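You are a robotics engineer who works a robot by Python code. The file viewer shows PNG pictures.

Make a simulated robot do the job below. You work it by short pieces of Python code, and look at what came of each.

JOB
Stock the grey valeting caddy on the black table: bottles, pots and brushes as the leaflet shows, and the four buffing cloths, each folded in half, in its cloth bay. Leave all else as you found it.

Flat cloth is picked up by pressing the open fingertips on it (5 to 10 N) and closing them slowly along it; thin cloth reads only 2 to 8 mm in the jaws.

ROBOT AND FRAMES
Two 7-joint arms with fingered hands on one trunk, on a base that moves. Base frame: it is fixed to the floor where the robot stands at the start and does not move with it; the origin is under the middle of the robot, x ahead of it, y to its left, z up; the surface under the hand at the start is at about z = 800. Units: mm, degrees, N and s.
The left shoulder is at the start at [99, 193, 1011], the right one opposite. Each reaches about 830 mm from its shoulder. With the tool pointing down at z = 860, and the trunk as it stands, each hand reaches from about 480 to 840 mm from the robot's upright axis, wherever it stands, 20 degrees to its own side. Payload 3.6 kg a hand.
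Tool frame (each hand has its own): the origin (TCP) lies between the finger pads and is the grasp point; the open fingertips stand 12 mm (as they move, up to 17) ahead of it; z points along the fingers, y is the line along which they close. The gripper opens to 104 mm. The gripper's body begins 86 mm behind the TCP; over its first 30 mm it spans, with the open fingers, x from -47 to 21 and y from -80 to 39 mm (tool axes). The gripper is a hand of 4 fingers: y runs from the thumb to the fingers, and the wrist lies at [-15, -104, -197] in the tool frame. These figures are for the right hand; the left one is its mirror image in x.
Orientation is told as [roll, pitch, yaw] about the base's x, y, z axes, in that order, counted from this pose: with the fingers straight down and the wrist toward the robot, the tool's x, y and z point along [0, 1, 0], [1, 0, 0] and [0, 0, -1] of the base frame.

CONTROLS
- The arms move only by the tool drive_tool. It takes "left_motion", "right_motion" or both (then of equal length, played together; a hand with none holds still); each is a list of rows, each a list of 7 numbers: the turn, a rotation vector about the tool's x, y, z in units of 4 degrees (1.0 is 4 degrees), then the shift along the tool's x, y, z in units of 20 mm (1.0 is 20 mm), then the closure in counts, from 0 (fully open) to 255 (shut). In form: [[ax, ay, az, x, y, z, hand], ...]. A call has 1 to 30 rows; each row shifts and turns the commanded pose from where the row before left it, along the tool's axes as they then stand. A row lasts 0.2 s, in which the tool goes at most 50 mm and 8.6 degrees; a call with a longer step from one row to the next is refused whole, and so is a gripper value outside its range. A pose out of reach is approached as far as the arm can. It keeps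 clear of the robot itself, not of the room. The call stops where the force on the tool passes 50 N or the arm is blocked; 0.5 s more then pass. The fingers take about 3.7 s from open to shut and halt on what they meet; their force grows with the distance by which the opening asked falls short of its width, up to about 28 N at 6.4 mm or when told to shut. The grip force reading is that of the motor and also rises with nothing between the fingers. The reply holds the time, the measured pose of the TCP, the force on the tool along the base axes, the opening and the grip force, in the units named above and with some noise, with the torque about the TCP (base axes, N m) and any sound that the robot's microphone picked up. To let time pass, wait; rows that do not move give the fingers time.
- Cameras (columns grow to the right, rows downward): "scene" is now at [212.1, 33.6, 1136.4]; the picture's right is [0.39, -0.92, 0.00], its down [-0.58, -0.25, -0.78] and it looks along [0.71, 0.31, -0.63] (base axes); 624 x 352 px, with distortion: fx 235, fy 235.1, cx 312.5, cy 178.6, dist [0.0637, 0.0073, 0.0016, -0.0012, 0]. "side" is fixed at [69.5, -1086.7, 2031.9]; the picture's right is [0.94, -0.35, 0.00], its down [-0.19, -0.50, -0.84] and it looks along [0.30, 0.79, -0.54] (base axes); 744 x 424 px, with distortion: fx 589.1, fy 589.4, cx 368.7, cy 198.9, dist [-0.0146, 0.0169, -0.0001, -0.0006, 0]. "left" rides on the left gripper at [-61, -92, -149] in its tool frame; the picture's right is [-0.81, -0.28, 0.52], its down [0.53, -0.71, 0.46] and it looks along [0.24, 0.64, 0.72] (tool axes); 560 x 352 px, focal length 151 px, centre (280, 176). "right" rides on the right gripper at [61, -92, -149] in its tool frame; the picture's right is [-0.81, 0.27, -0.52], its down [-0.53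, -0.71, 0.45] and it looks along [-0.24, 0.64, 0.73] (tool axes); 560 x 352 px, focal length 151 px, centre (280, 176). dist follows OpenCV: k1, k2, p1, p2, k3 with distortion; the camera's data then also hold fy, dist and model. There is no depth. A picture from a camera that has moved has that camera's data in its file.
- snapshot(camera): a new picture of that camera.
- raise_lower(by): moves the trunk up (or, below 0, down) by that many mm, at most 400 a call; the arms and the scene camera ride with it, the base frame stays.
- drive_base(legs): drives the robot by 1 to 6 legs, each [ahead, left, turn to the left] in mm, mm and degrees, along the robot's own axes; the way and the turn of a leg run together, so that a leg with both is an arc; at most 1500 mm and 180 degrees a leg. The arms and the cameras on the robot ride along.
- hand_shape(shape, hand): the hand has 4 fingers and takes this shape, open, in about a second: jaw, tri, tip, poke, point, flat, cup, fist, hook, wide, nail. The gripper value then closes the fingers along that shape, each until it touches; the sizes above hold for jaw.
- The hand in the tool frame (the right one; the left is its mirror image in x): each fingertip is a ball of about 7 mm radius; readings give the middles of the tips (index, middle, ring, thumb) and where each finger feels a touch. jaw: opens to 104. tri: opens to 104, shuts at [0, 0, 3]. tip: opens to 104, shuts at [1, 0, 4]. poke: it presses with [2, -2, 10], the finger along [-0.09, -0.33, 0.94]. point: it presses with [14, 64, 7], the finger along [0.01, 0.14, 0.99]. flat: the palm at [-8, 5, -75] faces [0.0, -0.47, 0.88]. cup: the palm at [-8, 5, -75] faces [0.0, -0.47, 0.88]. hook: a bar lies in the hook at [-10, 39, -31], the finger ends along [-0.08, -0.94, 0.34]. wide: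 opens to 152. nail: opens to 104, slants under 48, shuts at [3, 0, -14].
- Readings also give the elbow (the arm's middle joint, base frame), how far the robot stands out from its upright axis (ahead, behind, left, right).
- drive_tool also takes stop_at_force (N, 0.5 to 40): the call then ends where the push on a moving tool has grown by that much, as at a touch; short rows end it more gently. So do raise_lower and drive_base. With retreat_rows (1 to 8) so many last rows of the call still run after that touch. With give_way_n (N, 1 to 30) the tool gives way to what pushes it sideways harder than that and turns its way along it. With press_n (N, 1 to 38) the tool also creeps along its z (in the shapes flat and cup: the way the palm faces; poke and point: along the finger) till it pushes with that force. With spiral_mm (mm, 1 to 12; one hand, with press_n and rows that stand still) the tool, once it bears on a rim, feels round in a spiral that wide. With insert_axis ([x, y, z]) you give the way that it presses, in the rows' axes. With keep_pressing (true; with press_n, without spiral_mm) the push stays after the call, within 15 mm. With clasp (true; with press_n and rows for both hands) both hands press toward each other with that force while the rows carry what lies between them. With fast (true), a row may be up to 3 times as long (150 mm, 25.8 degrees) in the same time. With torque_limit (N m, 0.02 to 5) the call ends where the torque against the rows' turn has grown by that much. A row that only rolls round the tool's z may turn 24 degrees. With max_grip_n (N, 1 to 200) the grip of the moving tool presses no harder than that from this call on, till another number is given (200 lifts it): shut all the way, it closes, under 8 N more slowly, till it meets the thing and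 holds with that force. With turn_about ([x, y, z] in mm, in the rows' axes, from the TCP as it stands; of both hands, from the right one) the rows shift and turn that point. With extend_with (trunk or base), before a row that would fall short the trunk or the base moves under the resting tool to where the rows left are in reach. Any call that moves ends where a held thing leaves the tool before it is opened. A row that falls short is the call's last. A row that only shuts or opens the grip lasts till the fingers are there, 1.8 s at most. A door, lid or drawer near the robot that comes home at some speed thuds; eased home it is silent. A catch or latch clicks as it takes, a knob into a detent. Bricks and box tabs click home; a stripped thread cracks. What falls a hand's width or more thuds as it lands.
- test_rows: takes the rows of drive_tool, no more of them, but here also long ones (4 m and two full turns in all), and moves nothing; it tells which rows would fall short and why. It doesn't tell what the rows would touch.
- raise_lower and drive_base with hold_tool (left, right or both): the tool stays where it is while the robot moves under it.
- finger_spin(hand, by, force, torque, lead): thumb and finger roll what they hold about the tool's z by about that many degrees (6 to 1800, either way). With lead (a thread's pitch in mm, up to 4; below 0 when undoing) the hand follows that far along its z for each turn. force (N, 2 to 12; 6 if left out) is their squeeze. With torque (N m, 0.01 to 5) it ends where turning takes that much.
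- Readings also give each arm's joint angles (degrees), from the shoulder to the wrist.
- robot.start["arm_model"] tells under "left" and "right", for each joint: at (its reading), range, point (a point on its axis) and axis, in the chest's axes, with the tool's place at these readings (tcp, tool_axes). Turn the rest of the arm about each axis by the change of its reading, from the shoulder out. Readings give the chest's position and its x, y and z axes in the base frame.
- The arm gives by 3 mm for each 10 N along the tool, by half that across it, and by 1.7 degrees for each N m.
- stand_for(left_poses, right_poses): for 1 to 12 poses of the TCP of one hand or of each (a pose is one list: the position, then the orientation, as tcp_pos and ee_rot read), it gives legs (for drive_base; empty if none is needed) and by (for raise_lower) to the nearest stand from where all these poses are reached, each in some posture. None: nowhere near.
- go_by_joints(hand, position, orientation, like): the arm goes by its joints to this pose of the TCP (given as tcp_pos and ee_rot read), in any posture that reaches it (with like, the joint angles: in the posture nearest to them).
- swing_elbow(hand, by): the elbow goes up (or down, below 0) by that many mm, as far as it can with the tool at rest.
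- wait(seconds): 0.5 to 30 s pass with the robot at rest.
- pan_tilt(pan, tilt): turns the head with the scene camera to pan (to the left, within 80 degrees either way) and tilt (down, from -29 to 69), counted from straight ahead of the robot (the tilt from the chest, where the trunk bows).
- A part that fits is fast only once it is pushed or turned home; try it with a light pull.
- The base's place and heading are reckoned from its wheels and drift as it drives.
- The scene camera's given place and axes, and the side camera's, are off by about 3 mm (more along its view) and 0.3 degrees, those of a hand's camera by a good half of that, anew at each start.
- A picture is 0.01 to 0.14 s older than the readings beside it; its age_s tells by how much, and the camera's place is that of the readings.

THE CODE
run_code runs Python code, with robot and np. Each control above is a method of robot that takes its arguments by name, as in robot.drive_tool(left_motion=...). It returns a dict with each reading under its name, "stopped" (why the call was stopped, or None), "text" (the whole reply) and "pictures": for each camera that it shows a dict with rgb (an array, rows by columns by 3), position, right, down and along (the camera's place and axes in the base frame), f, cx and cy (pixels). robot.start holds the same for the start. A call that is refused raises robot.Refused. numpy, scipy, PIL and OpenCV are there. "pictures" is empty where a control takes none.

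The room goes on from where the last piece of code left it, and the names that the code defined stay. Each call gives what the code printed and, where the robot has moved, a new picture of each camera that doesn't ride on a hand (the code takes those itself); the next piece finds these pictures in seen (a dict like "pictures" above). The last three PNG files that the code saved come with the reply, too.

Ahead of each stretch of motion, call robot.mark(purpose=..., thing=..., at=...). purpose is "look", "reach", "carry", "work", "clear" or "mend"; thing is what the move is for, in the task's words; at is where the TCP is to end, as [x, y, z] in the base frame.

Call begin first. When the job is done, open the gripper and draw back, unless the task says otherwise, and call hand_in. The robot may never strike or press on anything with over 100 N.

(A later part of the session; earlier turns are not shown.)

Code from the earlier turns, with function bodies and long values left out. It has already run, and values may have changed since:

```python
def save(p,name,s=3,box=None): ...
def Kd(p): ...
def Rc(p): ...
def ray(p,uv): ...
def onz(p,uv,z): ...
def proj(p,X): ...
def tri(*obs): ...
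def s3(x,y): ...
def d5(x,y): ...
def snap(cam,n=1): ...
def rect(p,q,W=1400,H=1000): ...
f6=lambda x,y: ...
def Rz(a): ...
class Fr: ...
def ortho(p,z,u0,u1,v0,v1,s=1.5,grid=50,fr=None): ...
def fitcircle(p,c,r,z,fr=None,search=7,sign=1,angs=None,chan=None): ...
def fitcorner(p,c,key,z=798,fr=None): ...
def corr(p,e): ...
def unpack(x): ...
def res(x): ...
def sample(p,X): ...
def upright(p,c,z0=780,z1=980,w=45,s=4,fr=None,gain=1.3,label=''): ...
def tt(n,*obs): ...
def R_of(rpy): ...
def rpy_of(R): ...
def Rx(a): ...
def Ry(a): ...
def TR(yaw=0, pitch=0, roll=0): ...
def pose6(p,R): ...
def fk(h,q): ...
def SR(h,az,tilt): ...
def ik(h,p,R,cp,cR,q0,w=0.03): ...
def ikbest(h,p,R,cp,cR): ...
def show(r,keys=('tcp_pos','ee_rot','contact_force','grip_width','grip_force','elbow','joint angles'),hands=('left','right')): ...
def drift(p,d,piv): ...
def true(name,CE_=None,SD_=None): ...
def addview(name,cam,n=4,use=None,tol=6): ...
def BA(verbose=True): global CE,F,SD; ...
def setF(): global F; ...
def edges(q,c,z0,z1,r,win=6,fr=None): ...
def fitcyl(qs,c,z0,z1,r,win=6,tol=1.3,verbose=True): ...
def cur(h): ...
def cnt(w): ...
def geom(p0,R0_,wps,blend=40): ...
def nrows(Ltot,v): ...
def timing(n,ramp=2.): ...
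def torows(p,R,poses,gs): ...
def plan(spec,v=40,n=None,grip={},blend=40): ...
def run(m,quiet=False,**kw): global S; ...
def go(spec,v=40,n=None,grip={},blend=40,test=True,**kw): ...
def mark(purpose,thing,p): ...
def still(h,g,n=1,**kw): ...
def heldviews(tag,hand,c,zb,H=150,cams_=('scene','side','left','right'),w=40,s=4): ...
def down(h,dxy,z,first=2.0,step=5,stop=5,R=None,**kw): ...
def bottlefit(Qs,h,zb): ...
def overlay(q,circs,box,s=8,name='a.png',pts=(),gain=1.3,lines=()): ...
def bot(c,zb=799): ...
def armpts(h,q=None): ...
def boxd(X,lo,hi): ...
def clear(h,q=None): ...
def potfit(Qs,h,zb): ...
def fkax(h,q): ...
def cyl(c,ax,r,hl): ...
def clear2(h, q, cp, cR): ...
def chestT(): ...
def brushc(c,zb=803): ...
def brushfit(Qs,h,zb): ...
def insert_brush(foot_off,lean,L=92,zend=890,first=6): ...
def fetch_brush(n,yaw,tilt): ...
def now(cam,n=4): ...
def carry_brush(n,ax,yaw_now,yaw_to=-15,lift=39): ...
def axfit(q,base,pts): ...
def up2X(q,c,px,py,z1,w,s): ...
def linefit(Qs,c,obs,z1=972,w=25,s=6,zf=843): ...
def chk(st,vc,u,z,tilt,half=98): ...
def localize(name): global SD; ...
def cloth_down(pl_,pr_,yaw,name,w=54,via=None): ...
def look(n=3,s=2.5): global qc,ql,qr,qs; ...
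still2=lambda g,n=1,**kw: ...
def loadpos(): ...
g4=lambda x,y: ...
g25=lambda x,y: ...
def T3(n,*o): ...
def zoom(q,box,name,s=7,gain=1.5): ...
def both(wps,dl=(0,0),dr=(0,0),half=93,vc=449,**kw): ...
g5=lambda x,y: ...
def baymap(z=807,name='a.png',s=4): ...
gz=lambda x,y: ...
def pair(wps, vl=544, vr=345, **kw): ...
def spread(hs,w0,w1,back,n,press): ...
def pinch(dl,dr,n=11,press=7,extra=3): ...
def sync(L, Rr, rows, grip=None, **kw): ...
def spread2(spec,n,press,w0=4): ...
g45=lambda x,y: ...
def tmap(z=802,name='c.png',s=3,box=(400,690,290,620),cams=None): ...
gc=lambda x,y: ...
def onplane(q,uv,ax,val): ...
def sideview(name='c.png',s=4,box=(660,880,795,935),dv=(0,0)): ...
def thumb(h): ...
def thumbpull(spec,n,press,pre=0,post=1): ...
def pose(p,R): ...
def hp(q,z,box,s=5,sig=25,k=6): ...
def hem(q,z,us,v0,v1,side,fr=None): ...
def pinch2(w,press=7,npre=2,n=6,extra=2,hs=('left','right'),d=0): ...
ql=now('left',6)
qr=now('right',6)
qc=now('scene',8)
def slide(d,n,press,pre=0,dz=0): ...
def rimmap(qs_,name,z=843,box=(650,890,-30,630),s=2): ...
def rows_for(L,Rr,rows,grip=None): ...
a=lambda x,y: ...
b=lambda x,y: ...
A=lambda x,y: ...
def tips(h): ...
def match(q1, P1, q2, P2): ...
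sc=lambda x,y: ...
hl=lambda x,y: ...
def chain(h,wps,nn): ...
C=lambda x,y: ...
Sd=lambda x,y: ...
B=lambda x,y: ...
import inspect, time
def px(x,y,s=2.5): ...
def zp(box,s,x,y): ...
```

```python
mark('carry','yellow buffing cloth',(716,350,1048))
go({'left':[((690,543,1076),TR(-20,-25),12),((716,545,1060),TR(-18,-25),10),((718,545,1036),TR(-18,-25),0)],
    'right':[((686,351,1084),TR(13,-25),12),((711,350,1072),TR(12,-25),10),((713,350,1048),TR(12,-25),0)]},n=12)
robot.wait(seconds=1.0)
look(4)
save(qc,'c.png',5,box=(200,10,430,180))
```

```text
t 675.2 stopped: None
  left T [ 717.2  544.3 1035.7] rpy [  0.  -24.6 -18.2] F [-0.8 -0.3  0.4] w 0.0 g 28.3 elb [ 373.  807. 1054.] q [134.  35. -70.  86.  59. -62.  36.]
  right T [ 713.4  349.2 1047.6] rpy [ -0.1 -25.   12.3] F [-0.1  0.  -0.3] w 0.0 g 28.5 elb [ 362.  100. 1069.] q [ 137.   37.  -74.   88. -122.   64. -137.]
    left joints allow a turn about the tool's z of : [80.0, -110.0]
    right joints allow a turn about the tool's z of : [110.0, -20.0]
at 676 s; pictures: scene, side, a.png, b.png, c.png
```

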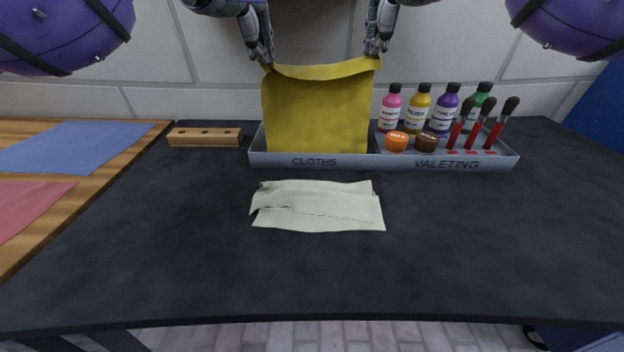

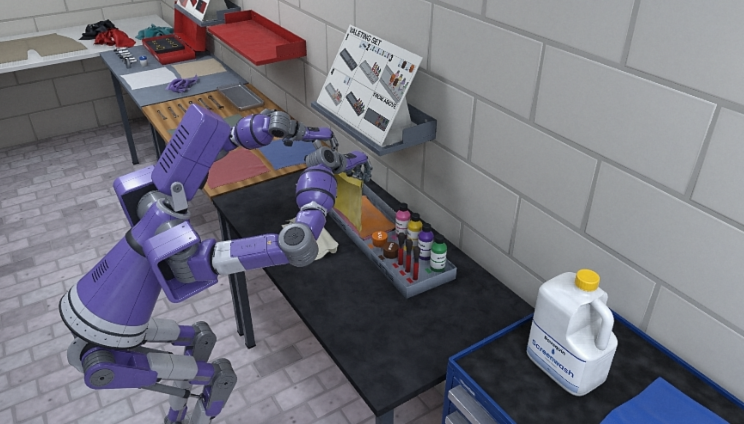

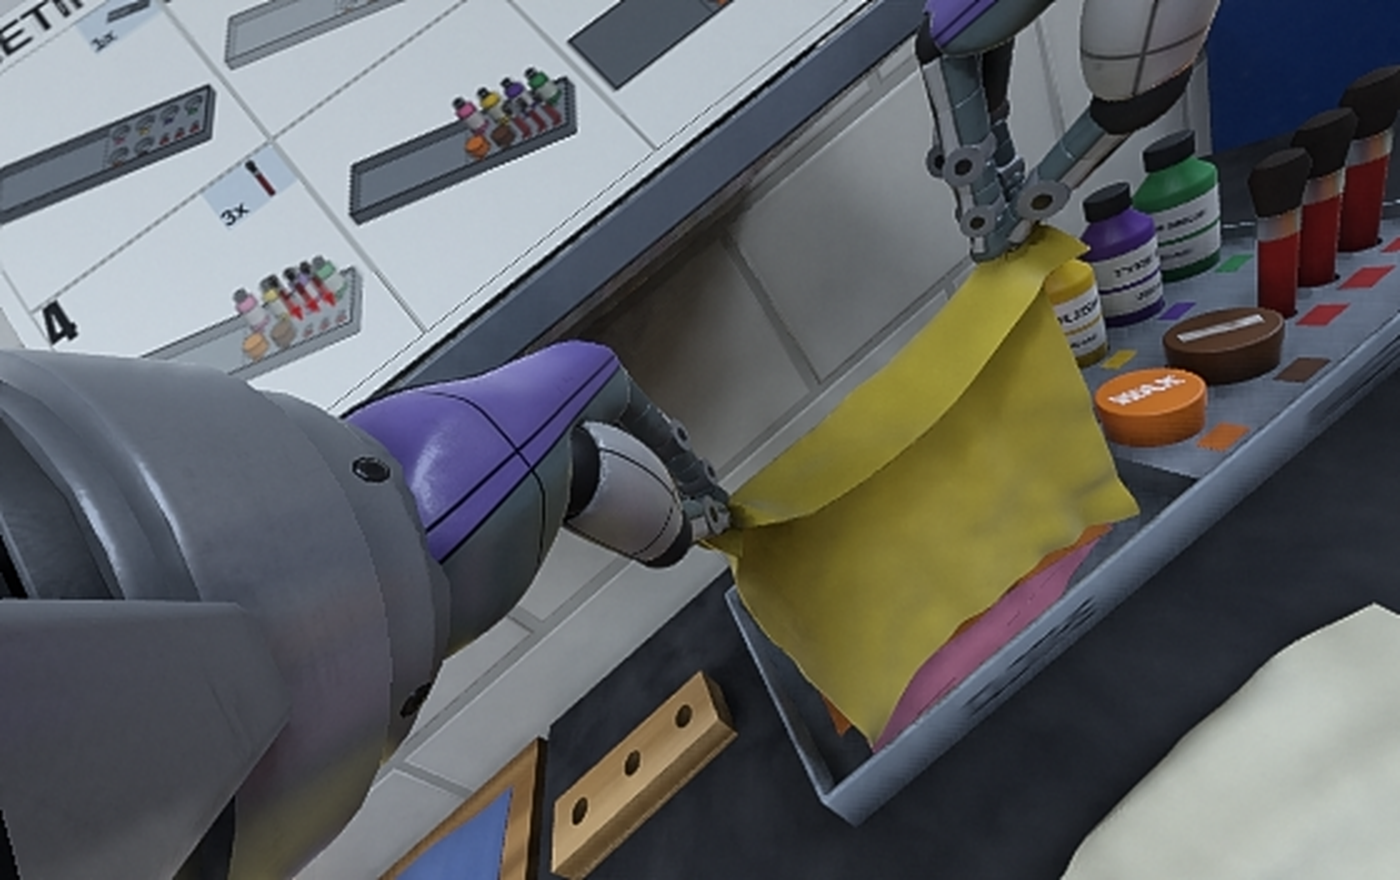

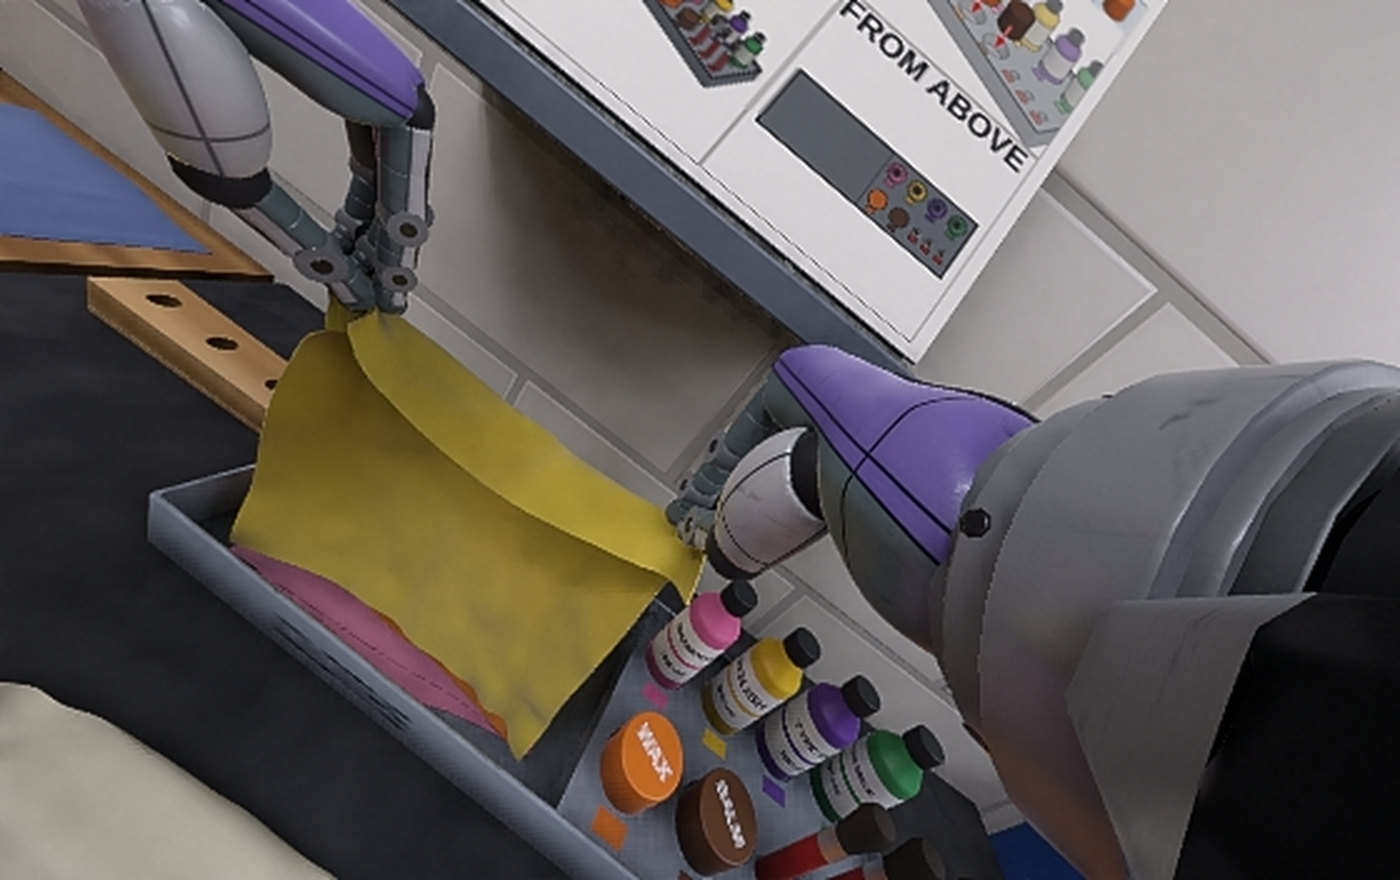

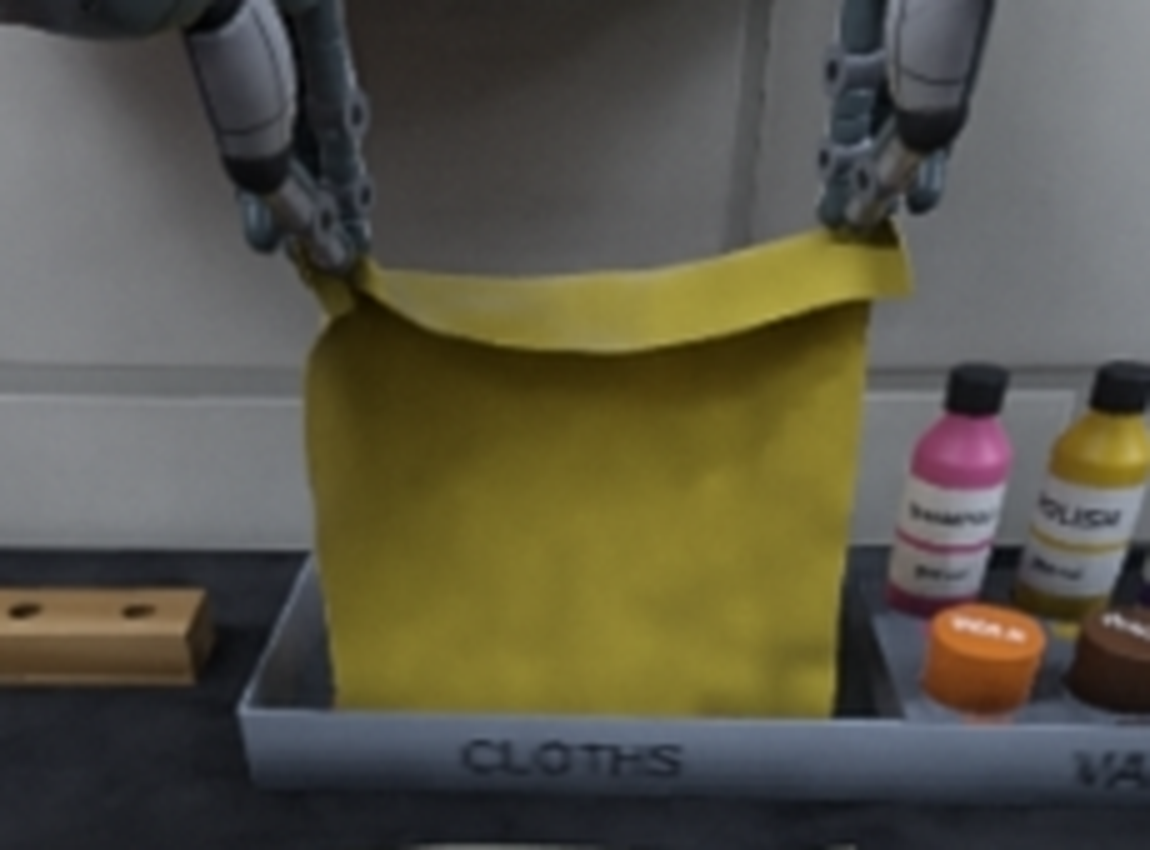

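```python
T3('BL',(ql,px(873,745)),(qr,px(230,541)))
T3('BR',(ql,px(1140,514)),(qr,px(521,760)))
PL=[px(*p) for p in [(873,745),(893,715),(910,682),(935,652),(960,628),(1000,598),(1035,565),(1075,540),(1090,526),(1140,514)]]
PR=[px(*p) for p in [(230,541),(270,555),(315,572),(355,592),(390,620),(415,650),(445,666),(470,685),(480,705),(505,722),(521,760)]]
r=match(ql,PL,qr,PR); print(r)
# lip edge
PL=[px(*p) for p in [(745,526),(800,519),(850,493),(900,453),(950,408),(990,355),(1020,312),(1050,272),(1090,250)]]
PR=[px(*p) for p in [(348,330),(365,378),(405,423),(450,462),(500,499),(560,532),(620,561),(665,575),(690,605)]]
r=match(ql,PL,qr,PR); print(r)
```

```text
BL [699.8 563.8 827.4] [array([0.5, 0.7]), array([ 0.8, -0.5])]
BR [696.5 325.6 820.8] [array([-0.3, -0.1]), array([-0.2,  0.2])]
0.2 (np.float64(710.0), np.float64(566.0), np.float64(807.0))
0.0 (np.float64(-1650.0), np.float64(385.0), np.float64(5787.0))
0.0 (np.float64(720.0), np.float64(517.0), np.float64(811.0))
0.0 (np.float64(715.0), np.float64(491.0), np.float64(829.0))
0.0 (np.float64(693.0), np.float64(476.0), np.float64(871.0))
0.0 (np.float64(657.0), np.float64(468.0), np.float64(938.0))
0.0 (np.float64(677.0), np.float64(429.0), np.float64(898.0))
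0.0 (np.float64(700.0), np.float64(375.0), np.float64(843.0))
0.2 (np.float64(625.0), np.float64(453.0), np.float64(998.0))
0.6 (np.float64(696.0), np.float64(326.0), np.float64(821.0))
None
4.24 (np.float64(708.0), np.float64(533.0), np.float64(1017.0))
0.28 (np.float64(-1007.0), np.float64(757.0), np.float64(2522.0))
0.0 (np.float64(1106.0), np.float64(348.0), np.float64(616.0))
0.0 (np.float64(678.0), np.float64(466.0), np.float64(1019.0))
0.0 (np.float64(665.0), np.float64(448.0), np.float64(1032.0))
0.0 (np.float64(642.0), np.float64(448.0), np.float64(1058.0))
0.0 (np.float64(717.0), np.float64(346.0), np.float64(1000.0))
0.24 (np.float64(626.0), np.float64(444.0), np.float64(1079.0))
0.0 (np.float64(673.0), np.float64(360.0), np.float64(1037.0))
None
at 676 s; pictures: none, as the robot has not moved
```

```python
mark('work','yellow buffing cloth',(840,349,915))
RL=TR(-18,-25); RR=TR(12,-25)
go({'left':[((721,544.3,1021),RL,8),((772,544.3,980),RL,25),((845,544.3,898),TR(-15,-25),0)],
    'right':[((717,349.2,1036),RR,8),((768,349.2,996),RR,25),((840,349.2,915),TR(10,-25),0)]},n=16)
look(4)
baymap(812,'c.png',3)
```

```text
t 680.0 stopped: None
  left T [846.  544.6 898.6] rpy [ -0.  -25.2 -15. ] F [-1.   0.   0.5] w 0.0 g 27.8 elb [ 411.  713. 1000.] q [123.  17. -73.  45.  58. -38.  20.]
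  right T [839.9 348.5 914.9] rpy [ -0.2 -25.1  10.1] F [ 0.   0.1 -0.4] w 0.0 g 28.0 elb [ 404.  186. 1016.] q [ 126.   20.  -79.   51. -125.   40. -148.]
    left joints allow a turn about the tool's z of : [0.0, -60.0]
    right joints allow a turn about the tool's z of : [60.0, -10.0]
at 680 s; pictures: scene, side, a.png, b.png, c.png
```

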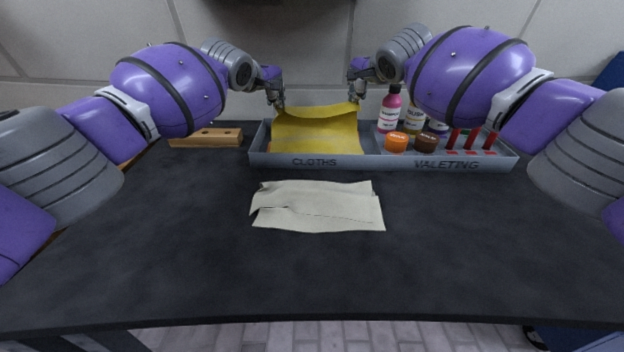

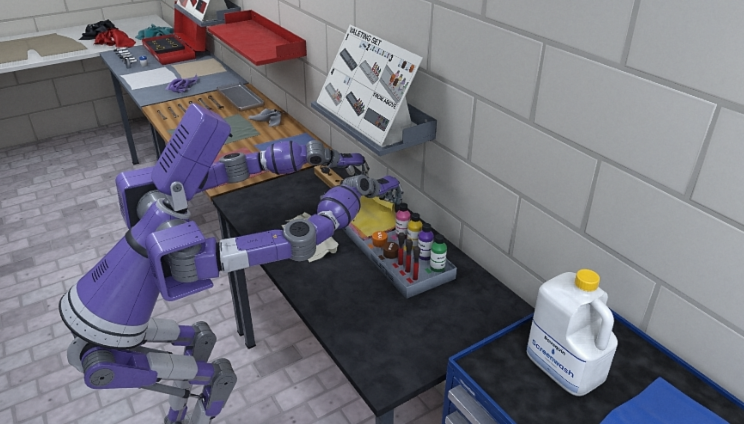

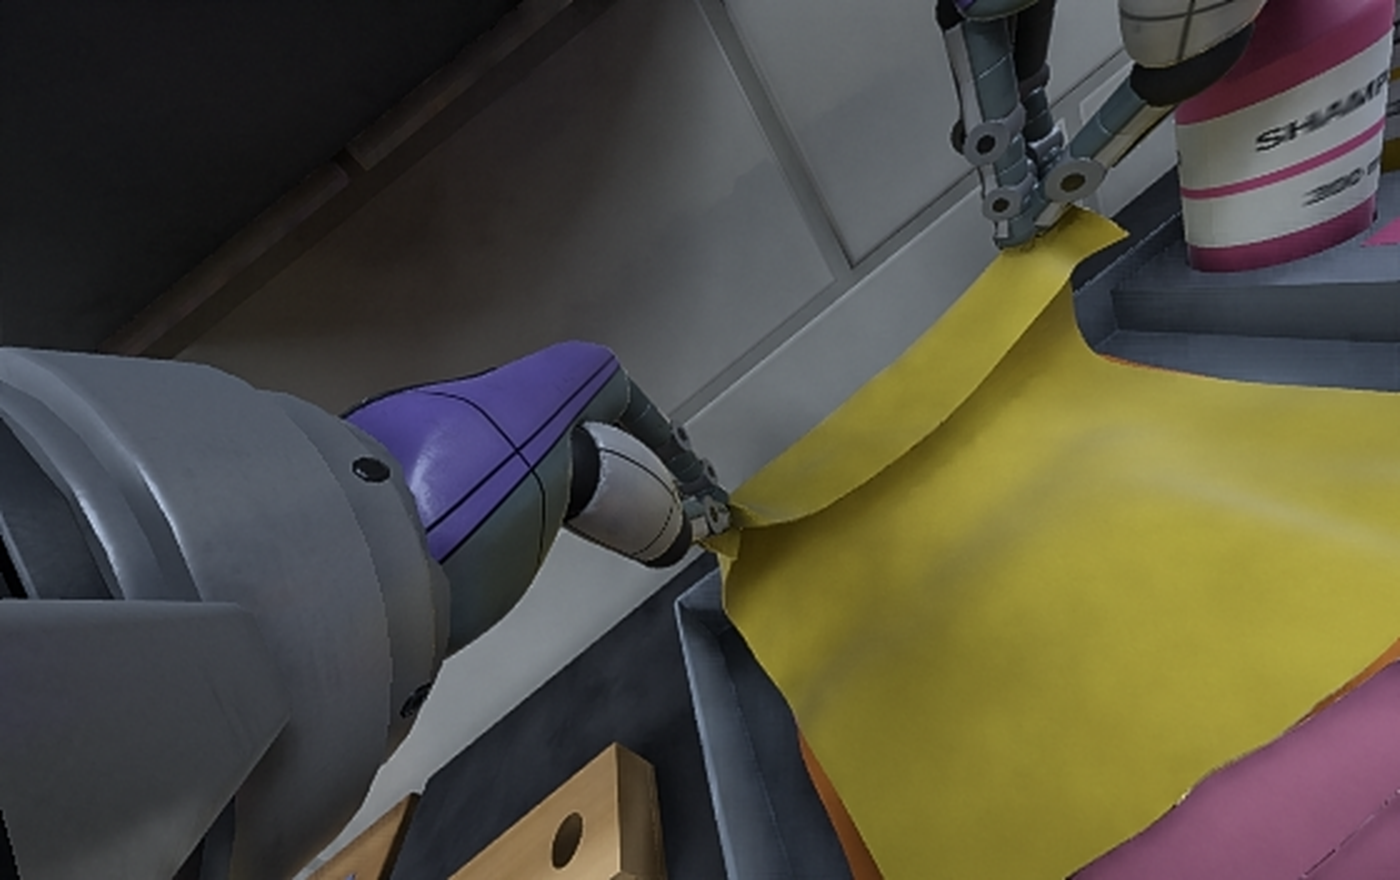

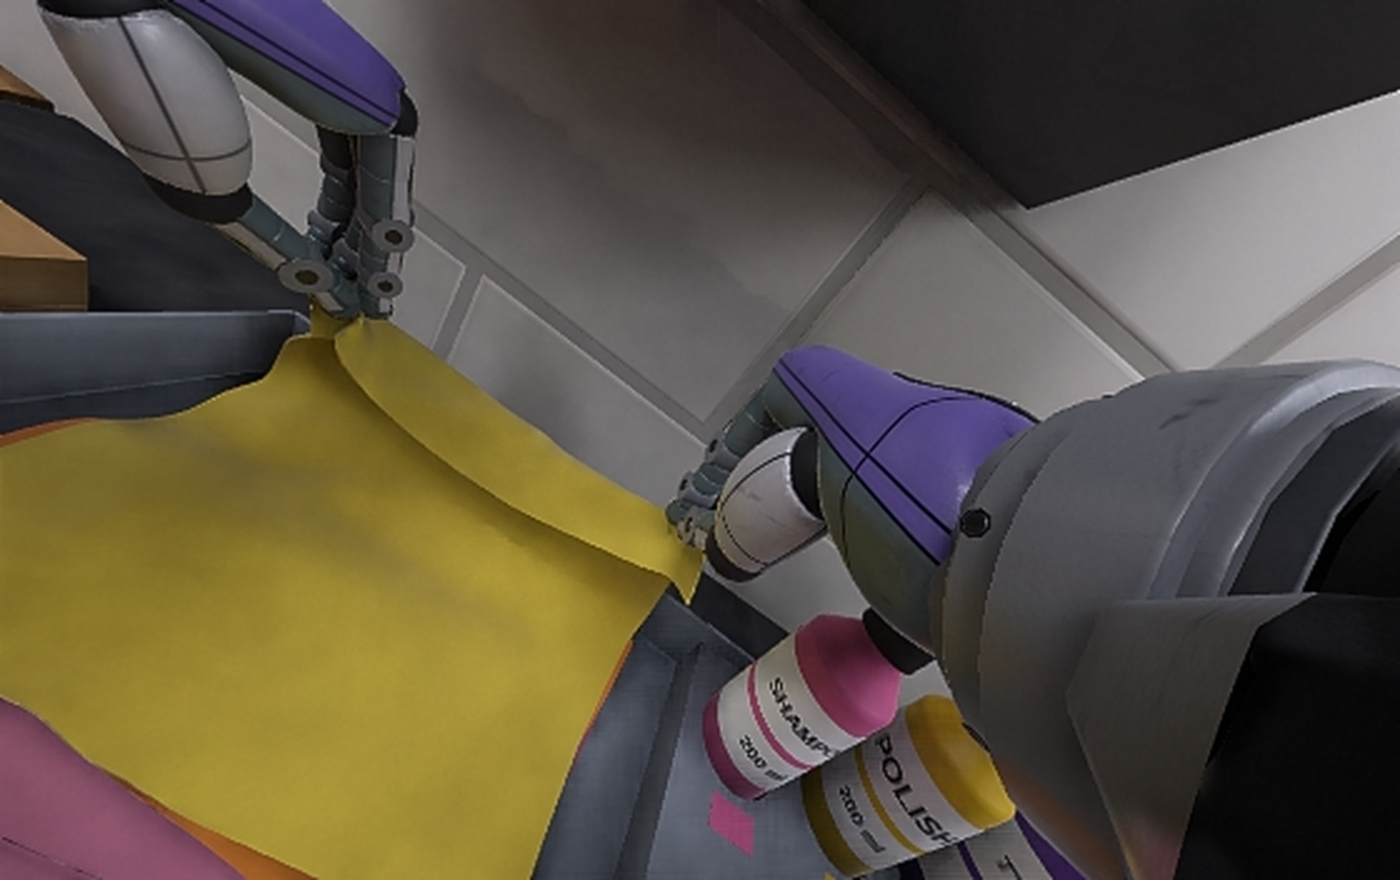

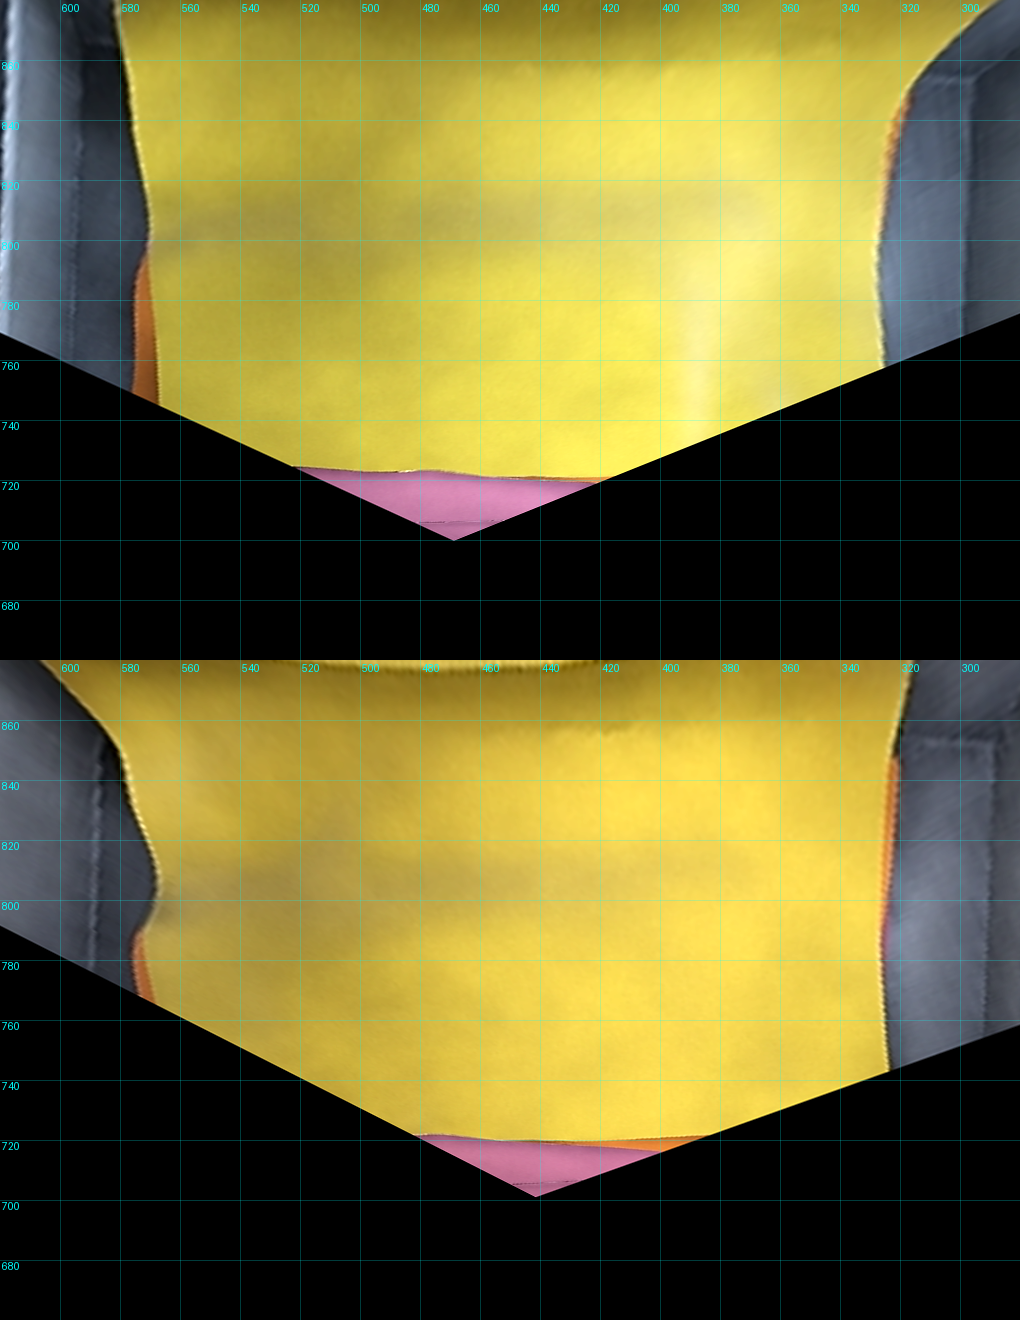

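```python
mark('work','yellow buffing cloth',(764,344,876))
go({'left':[((825,543,884),TR(-17,-17),20),((786,540,870),TR(-22,0),0)],
    'right':[((815,347,896),TR(11,-17),20),((764,344,876),TR(14,0),0)]},n=10)
look(4)
zoom(qc,(250,95,390,165),'c.png',11,1.8)
```

```text
t 682.7 stopped: None
  left T [786.  539.9 870.1] rpy [ -0.1   0.1 -21.7] F [-1.  -0.4  0.4] w 0.0 g 27.9 elb [ 416.  662. 1028.] q [128.   7. -70.  28.  74. -63.  -2.]
  right T [763.7 344.9 876.7] rpy [ 0.2  0.  13.8] F [-0.1 -0.2 -0.2] w 0.0 g 27.6 elb [ 405.  188. 1029.] q [ 129.   19.  -79.   50. -107.   64. -162.]
    left joints allow a turn about the tool's z of : [0.0, -50.0]
    right joints allow a turn about the tool's z of : [60.0, 0.0]
at 683 s; pictures: scene, side, a.png, b.png, c.png
```

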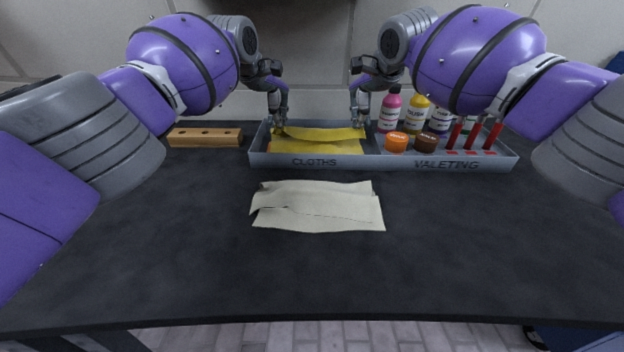

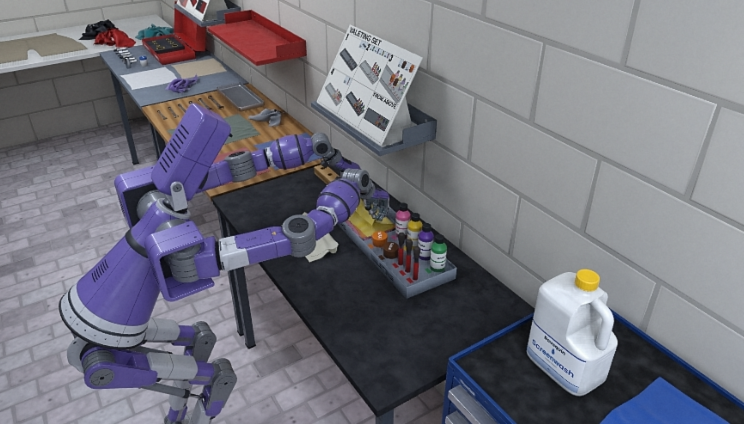

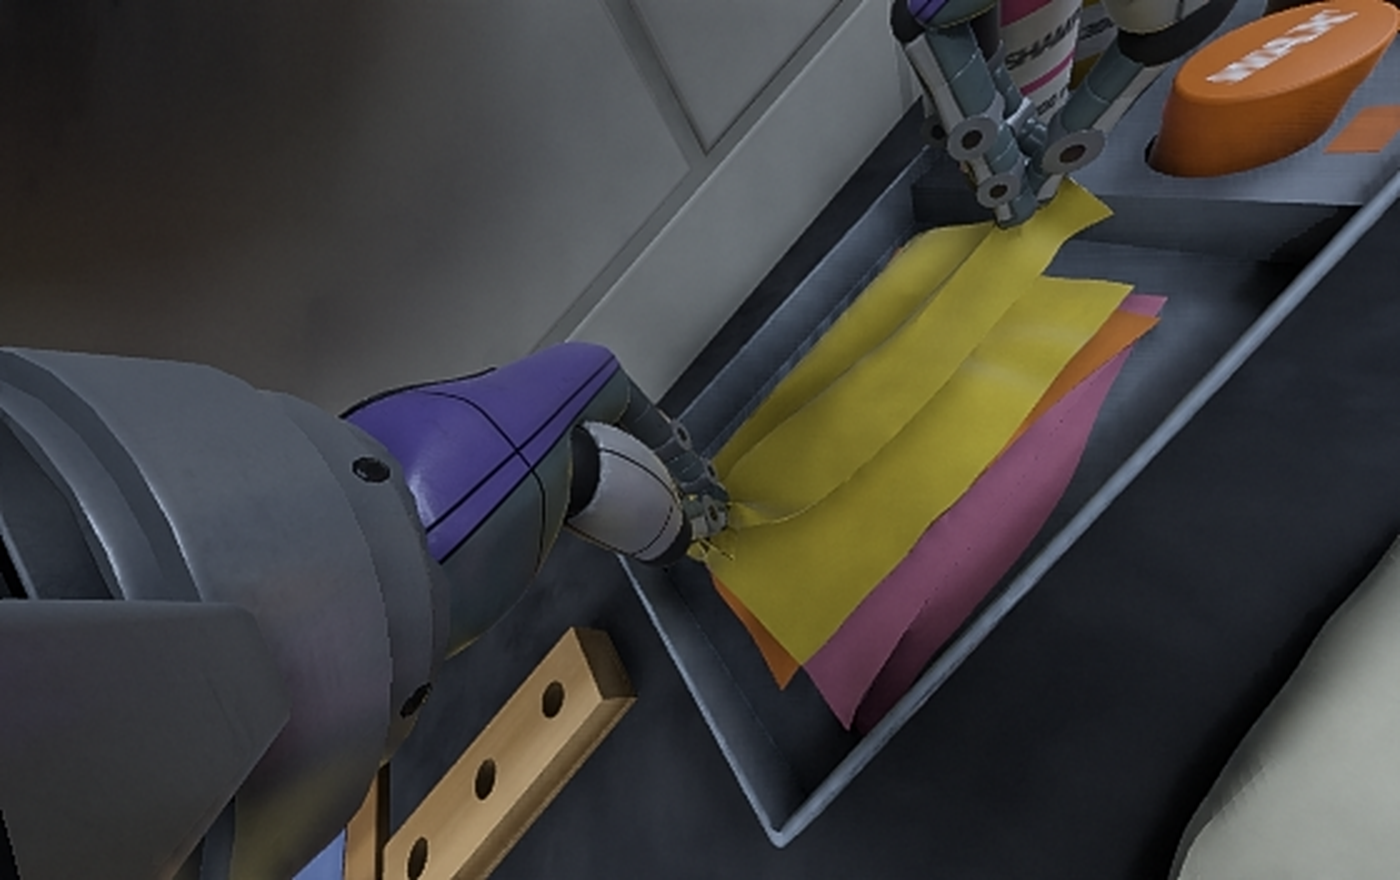

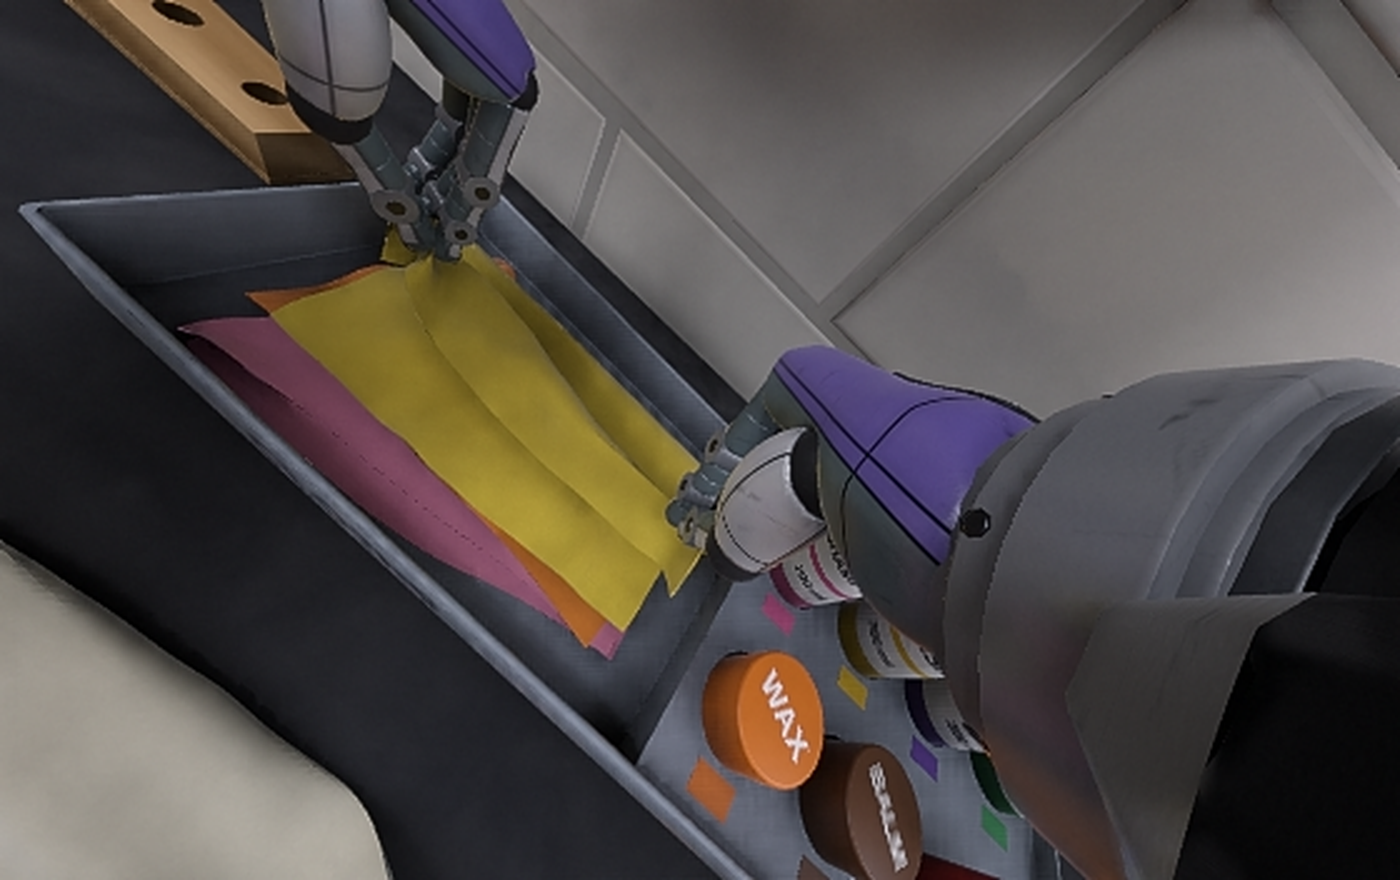

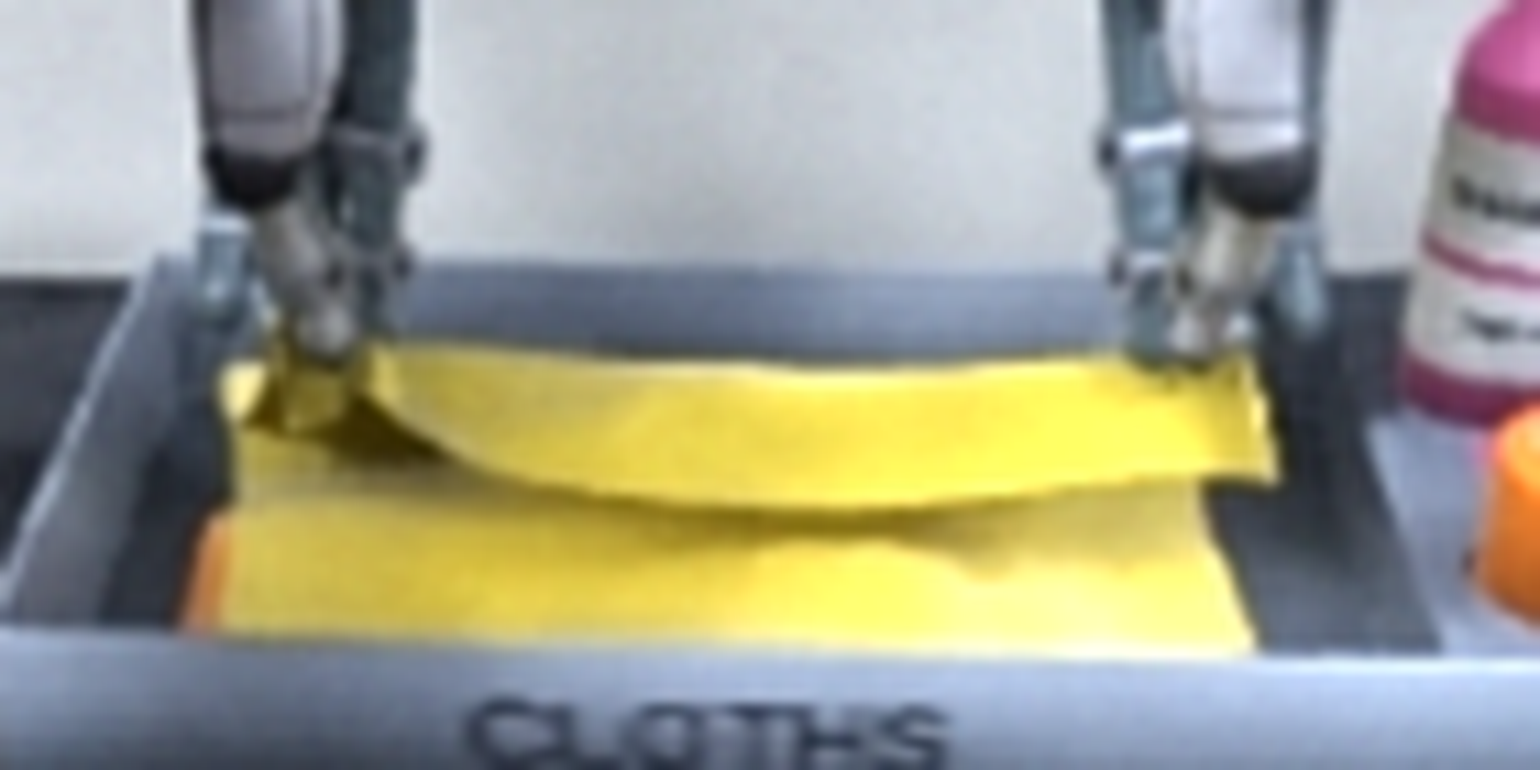

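```python
T3('BL',(ql,px(803,666)),(qr,px(268,313)))
T3('BR',(ql,px(1133,287)),(qr,px(624,631)))
T3('TR',(ql,px(1114,213)),(qr,px(669,597)),(qc,zp((250,95),11,1275,480)))
T3('TL',(ql,px(733,560)),(qr,px(381,261)),(qc,zp((250,95),11,305,428)))
PC=[zp((250,95),11,*p) for p in [(365,390),(420,440),(500,478),(600,498),(700,507),(830,511),(950,500),(1100,480),(1200,476),(1275,480)]]
PL=[px(*p) for p in [(745,526),(790,519),(830,492),(870,460),(915,415),(970,355),(1010,312),(1042,275),(1065,242),(1114,213)]]
match(qc,PC,ql,PL)
print('crease')
PC=[zp((250,95),11,*p) for p in [(470,350),(600,362),(800,370),(1000,362),(1100,355)]]
PL=[px(*p) for p in [(725,480),(760,440),(820,392),(880,345),(930,298),(965,258),(995,228)]]
match(qc,PC,ql,PL)
for z in (825,835):
    print(z,[np.round(onplane(ql,px(*p),2,z)[:2]) for p in [(715,458),(780,382),(850,305),(920,233)]])
zoom(ql,(255,185,325,245),'a.png',14,1.9)
zoom(qr,(135,70,225,130),'b.png',14,1.7)
zoom(ql,(350,55,480,140),'c.png',10,1.7)
```

```text
BL [725.3 565.8 809. ] [array([0., 0.]), array([ 0.1, -0. ])]
BR [721.7 323.1 811. ] [array([-0.3, -0.1]), array([-0.2,  0.2])]
TR [736.1 324.3 851.1] [array([ 0.6, -0. ]), array([ 0.1, -0.6]), array([0.1, 0.1])]
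TL [769.6 547.4 846.4] [array([ 1.4, -1. ]), array([ 0.2, -1. ]), array([-0.6,  0.2])]
0.0 (np.float64(770.0), np.float64(531.0), np.float64(857.0))
0.1 (np.float64(763.0), np.float64(519.0), np.float64(847.0))
0.32 (np.float64(760.0), np.float64(500.0), np.float64(839.0))
0.2 (np.float64(756.0), np.float64(477.0), np.float64(836.0))
0.2 (np.float64(754.0), np.float64(453.0), np.float64(835.0))
0.3 (np.float64(751.0), np.float64(423.0), np.float64(835.0))
0.1 (np.float64(749.0), np.float64(395.0), np.float64(840.0))
0.1 (np.float64(744.0), np.float64(362.0), np.float64(847.0))
0.1 (np.float64(746.0), np.float64(339.0), np.float64(847.0))
0.0 (np.float64(736.0), np.float64(324.0), np.float64(851.0))
crease
0.24 (np.float64(802.0), np.float64(509.0), np.float64(851.0))
0.32 (np.float64(799.0), np.float64(477.0), np.float64(849.0))
0.34 (np.float64(783.0), np.float64(429.0), np.float64(855.0))
0.1 (np.float64(771.0), np.float64(383.0), np.float64(863.0))
0.0 (np.float64(768.0), np.float64(361.0), np.float64(866.0))
825 [array([839., 517.]), array([839., 450.]), array([837., 382.]), array([831., 318.])]
835 [array([831., 517.]), array([831., 454.]), array([828., 389.]), array([823., 328.])]
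at 683 s; pictures: a.png, b.png, c.png
```

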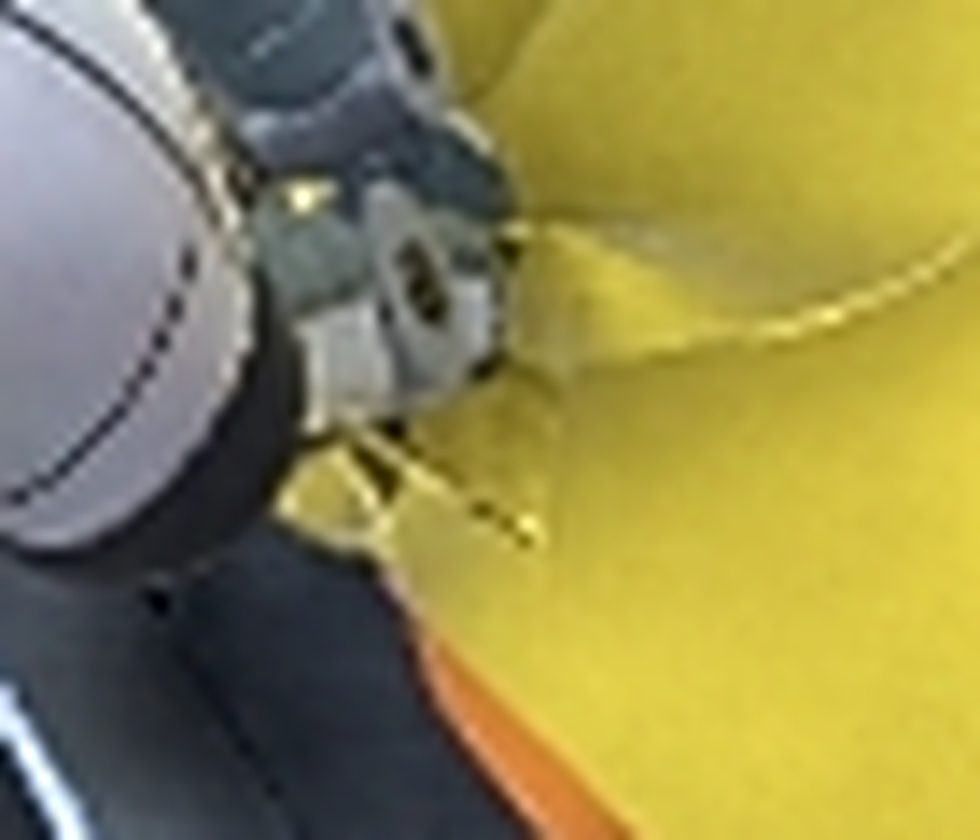

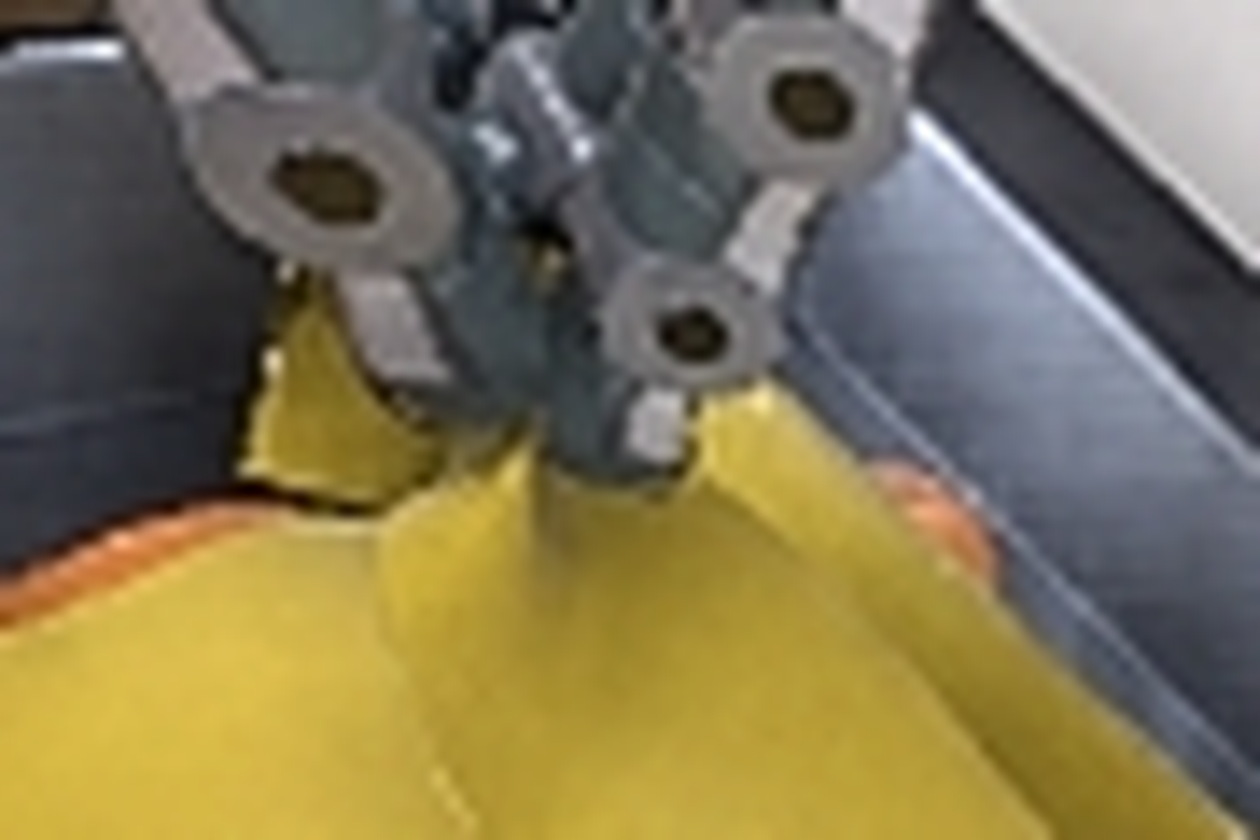

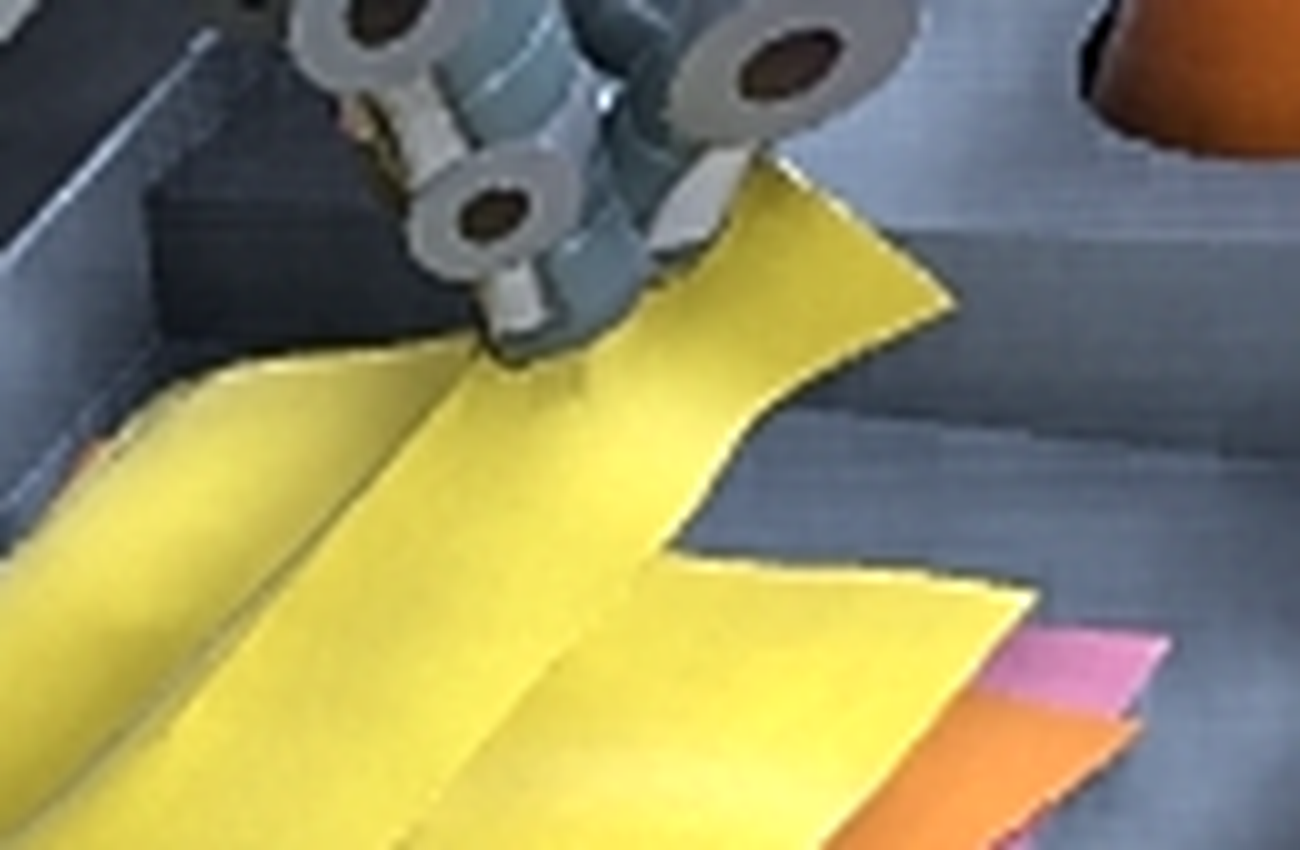

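```python
mark('work','yellow buffing cloth',(751,344,833))
go({'left':[((759,541,855),TR(-26,3),8),((761,542,835),TR(-28,3),0)],
    'right':[((748,344,858),TR(13,0),8),((751,344,833),TR(12,0),0)]},n=9)
look(4)
baymap(815,'c.png',3)
```

```text
t 684.8 stopped: None
  left T [760.9 542.9 835. ] rpy [ -0.1   2.9 -28.1] F [-1.1 -0.7  0.7] w 0.0 g 28.3 elb [ 414.  695. 1002.] q [123.  13. -70.  40.  75. -65.  -4.]
  right T [750.5 343.7 833. ] rpy [ 0.2  0.3 12.3] F [-0.5  0.6  0.2] w 0.0 g 28.1 elb [ 400.  168. 1006.] q [ 124.   23.  -81.   58. -111.   62. -155.]
    left joints allow a turn about the tool's z of : [10.0, -60.0]
    right joints allow a turn about the tool's z of : [70.0, -10.0]
at 685 s; pictures: scene, side, a.png, b.png, c.png
```

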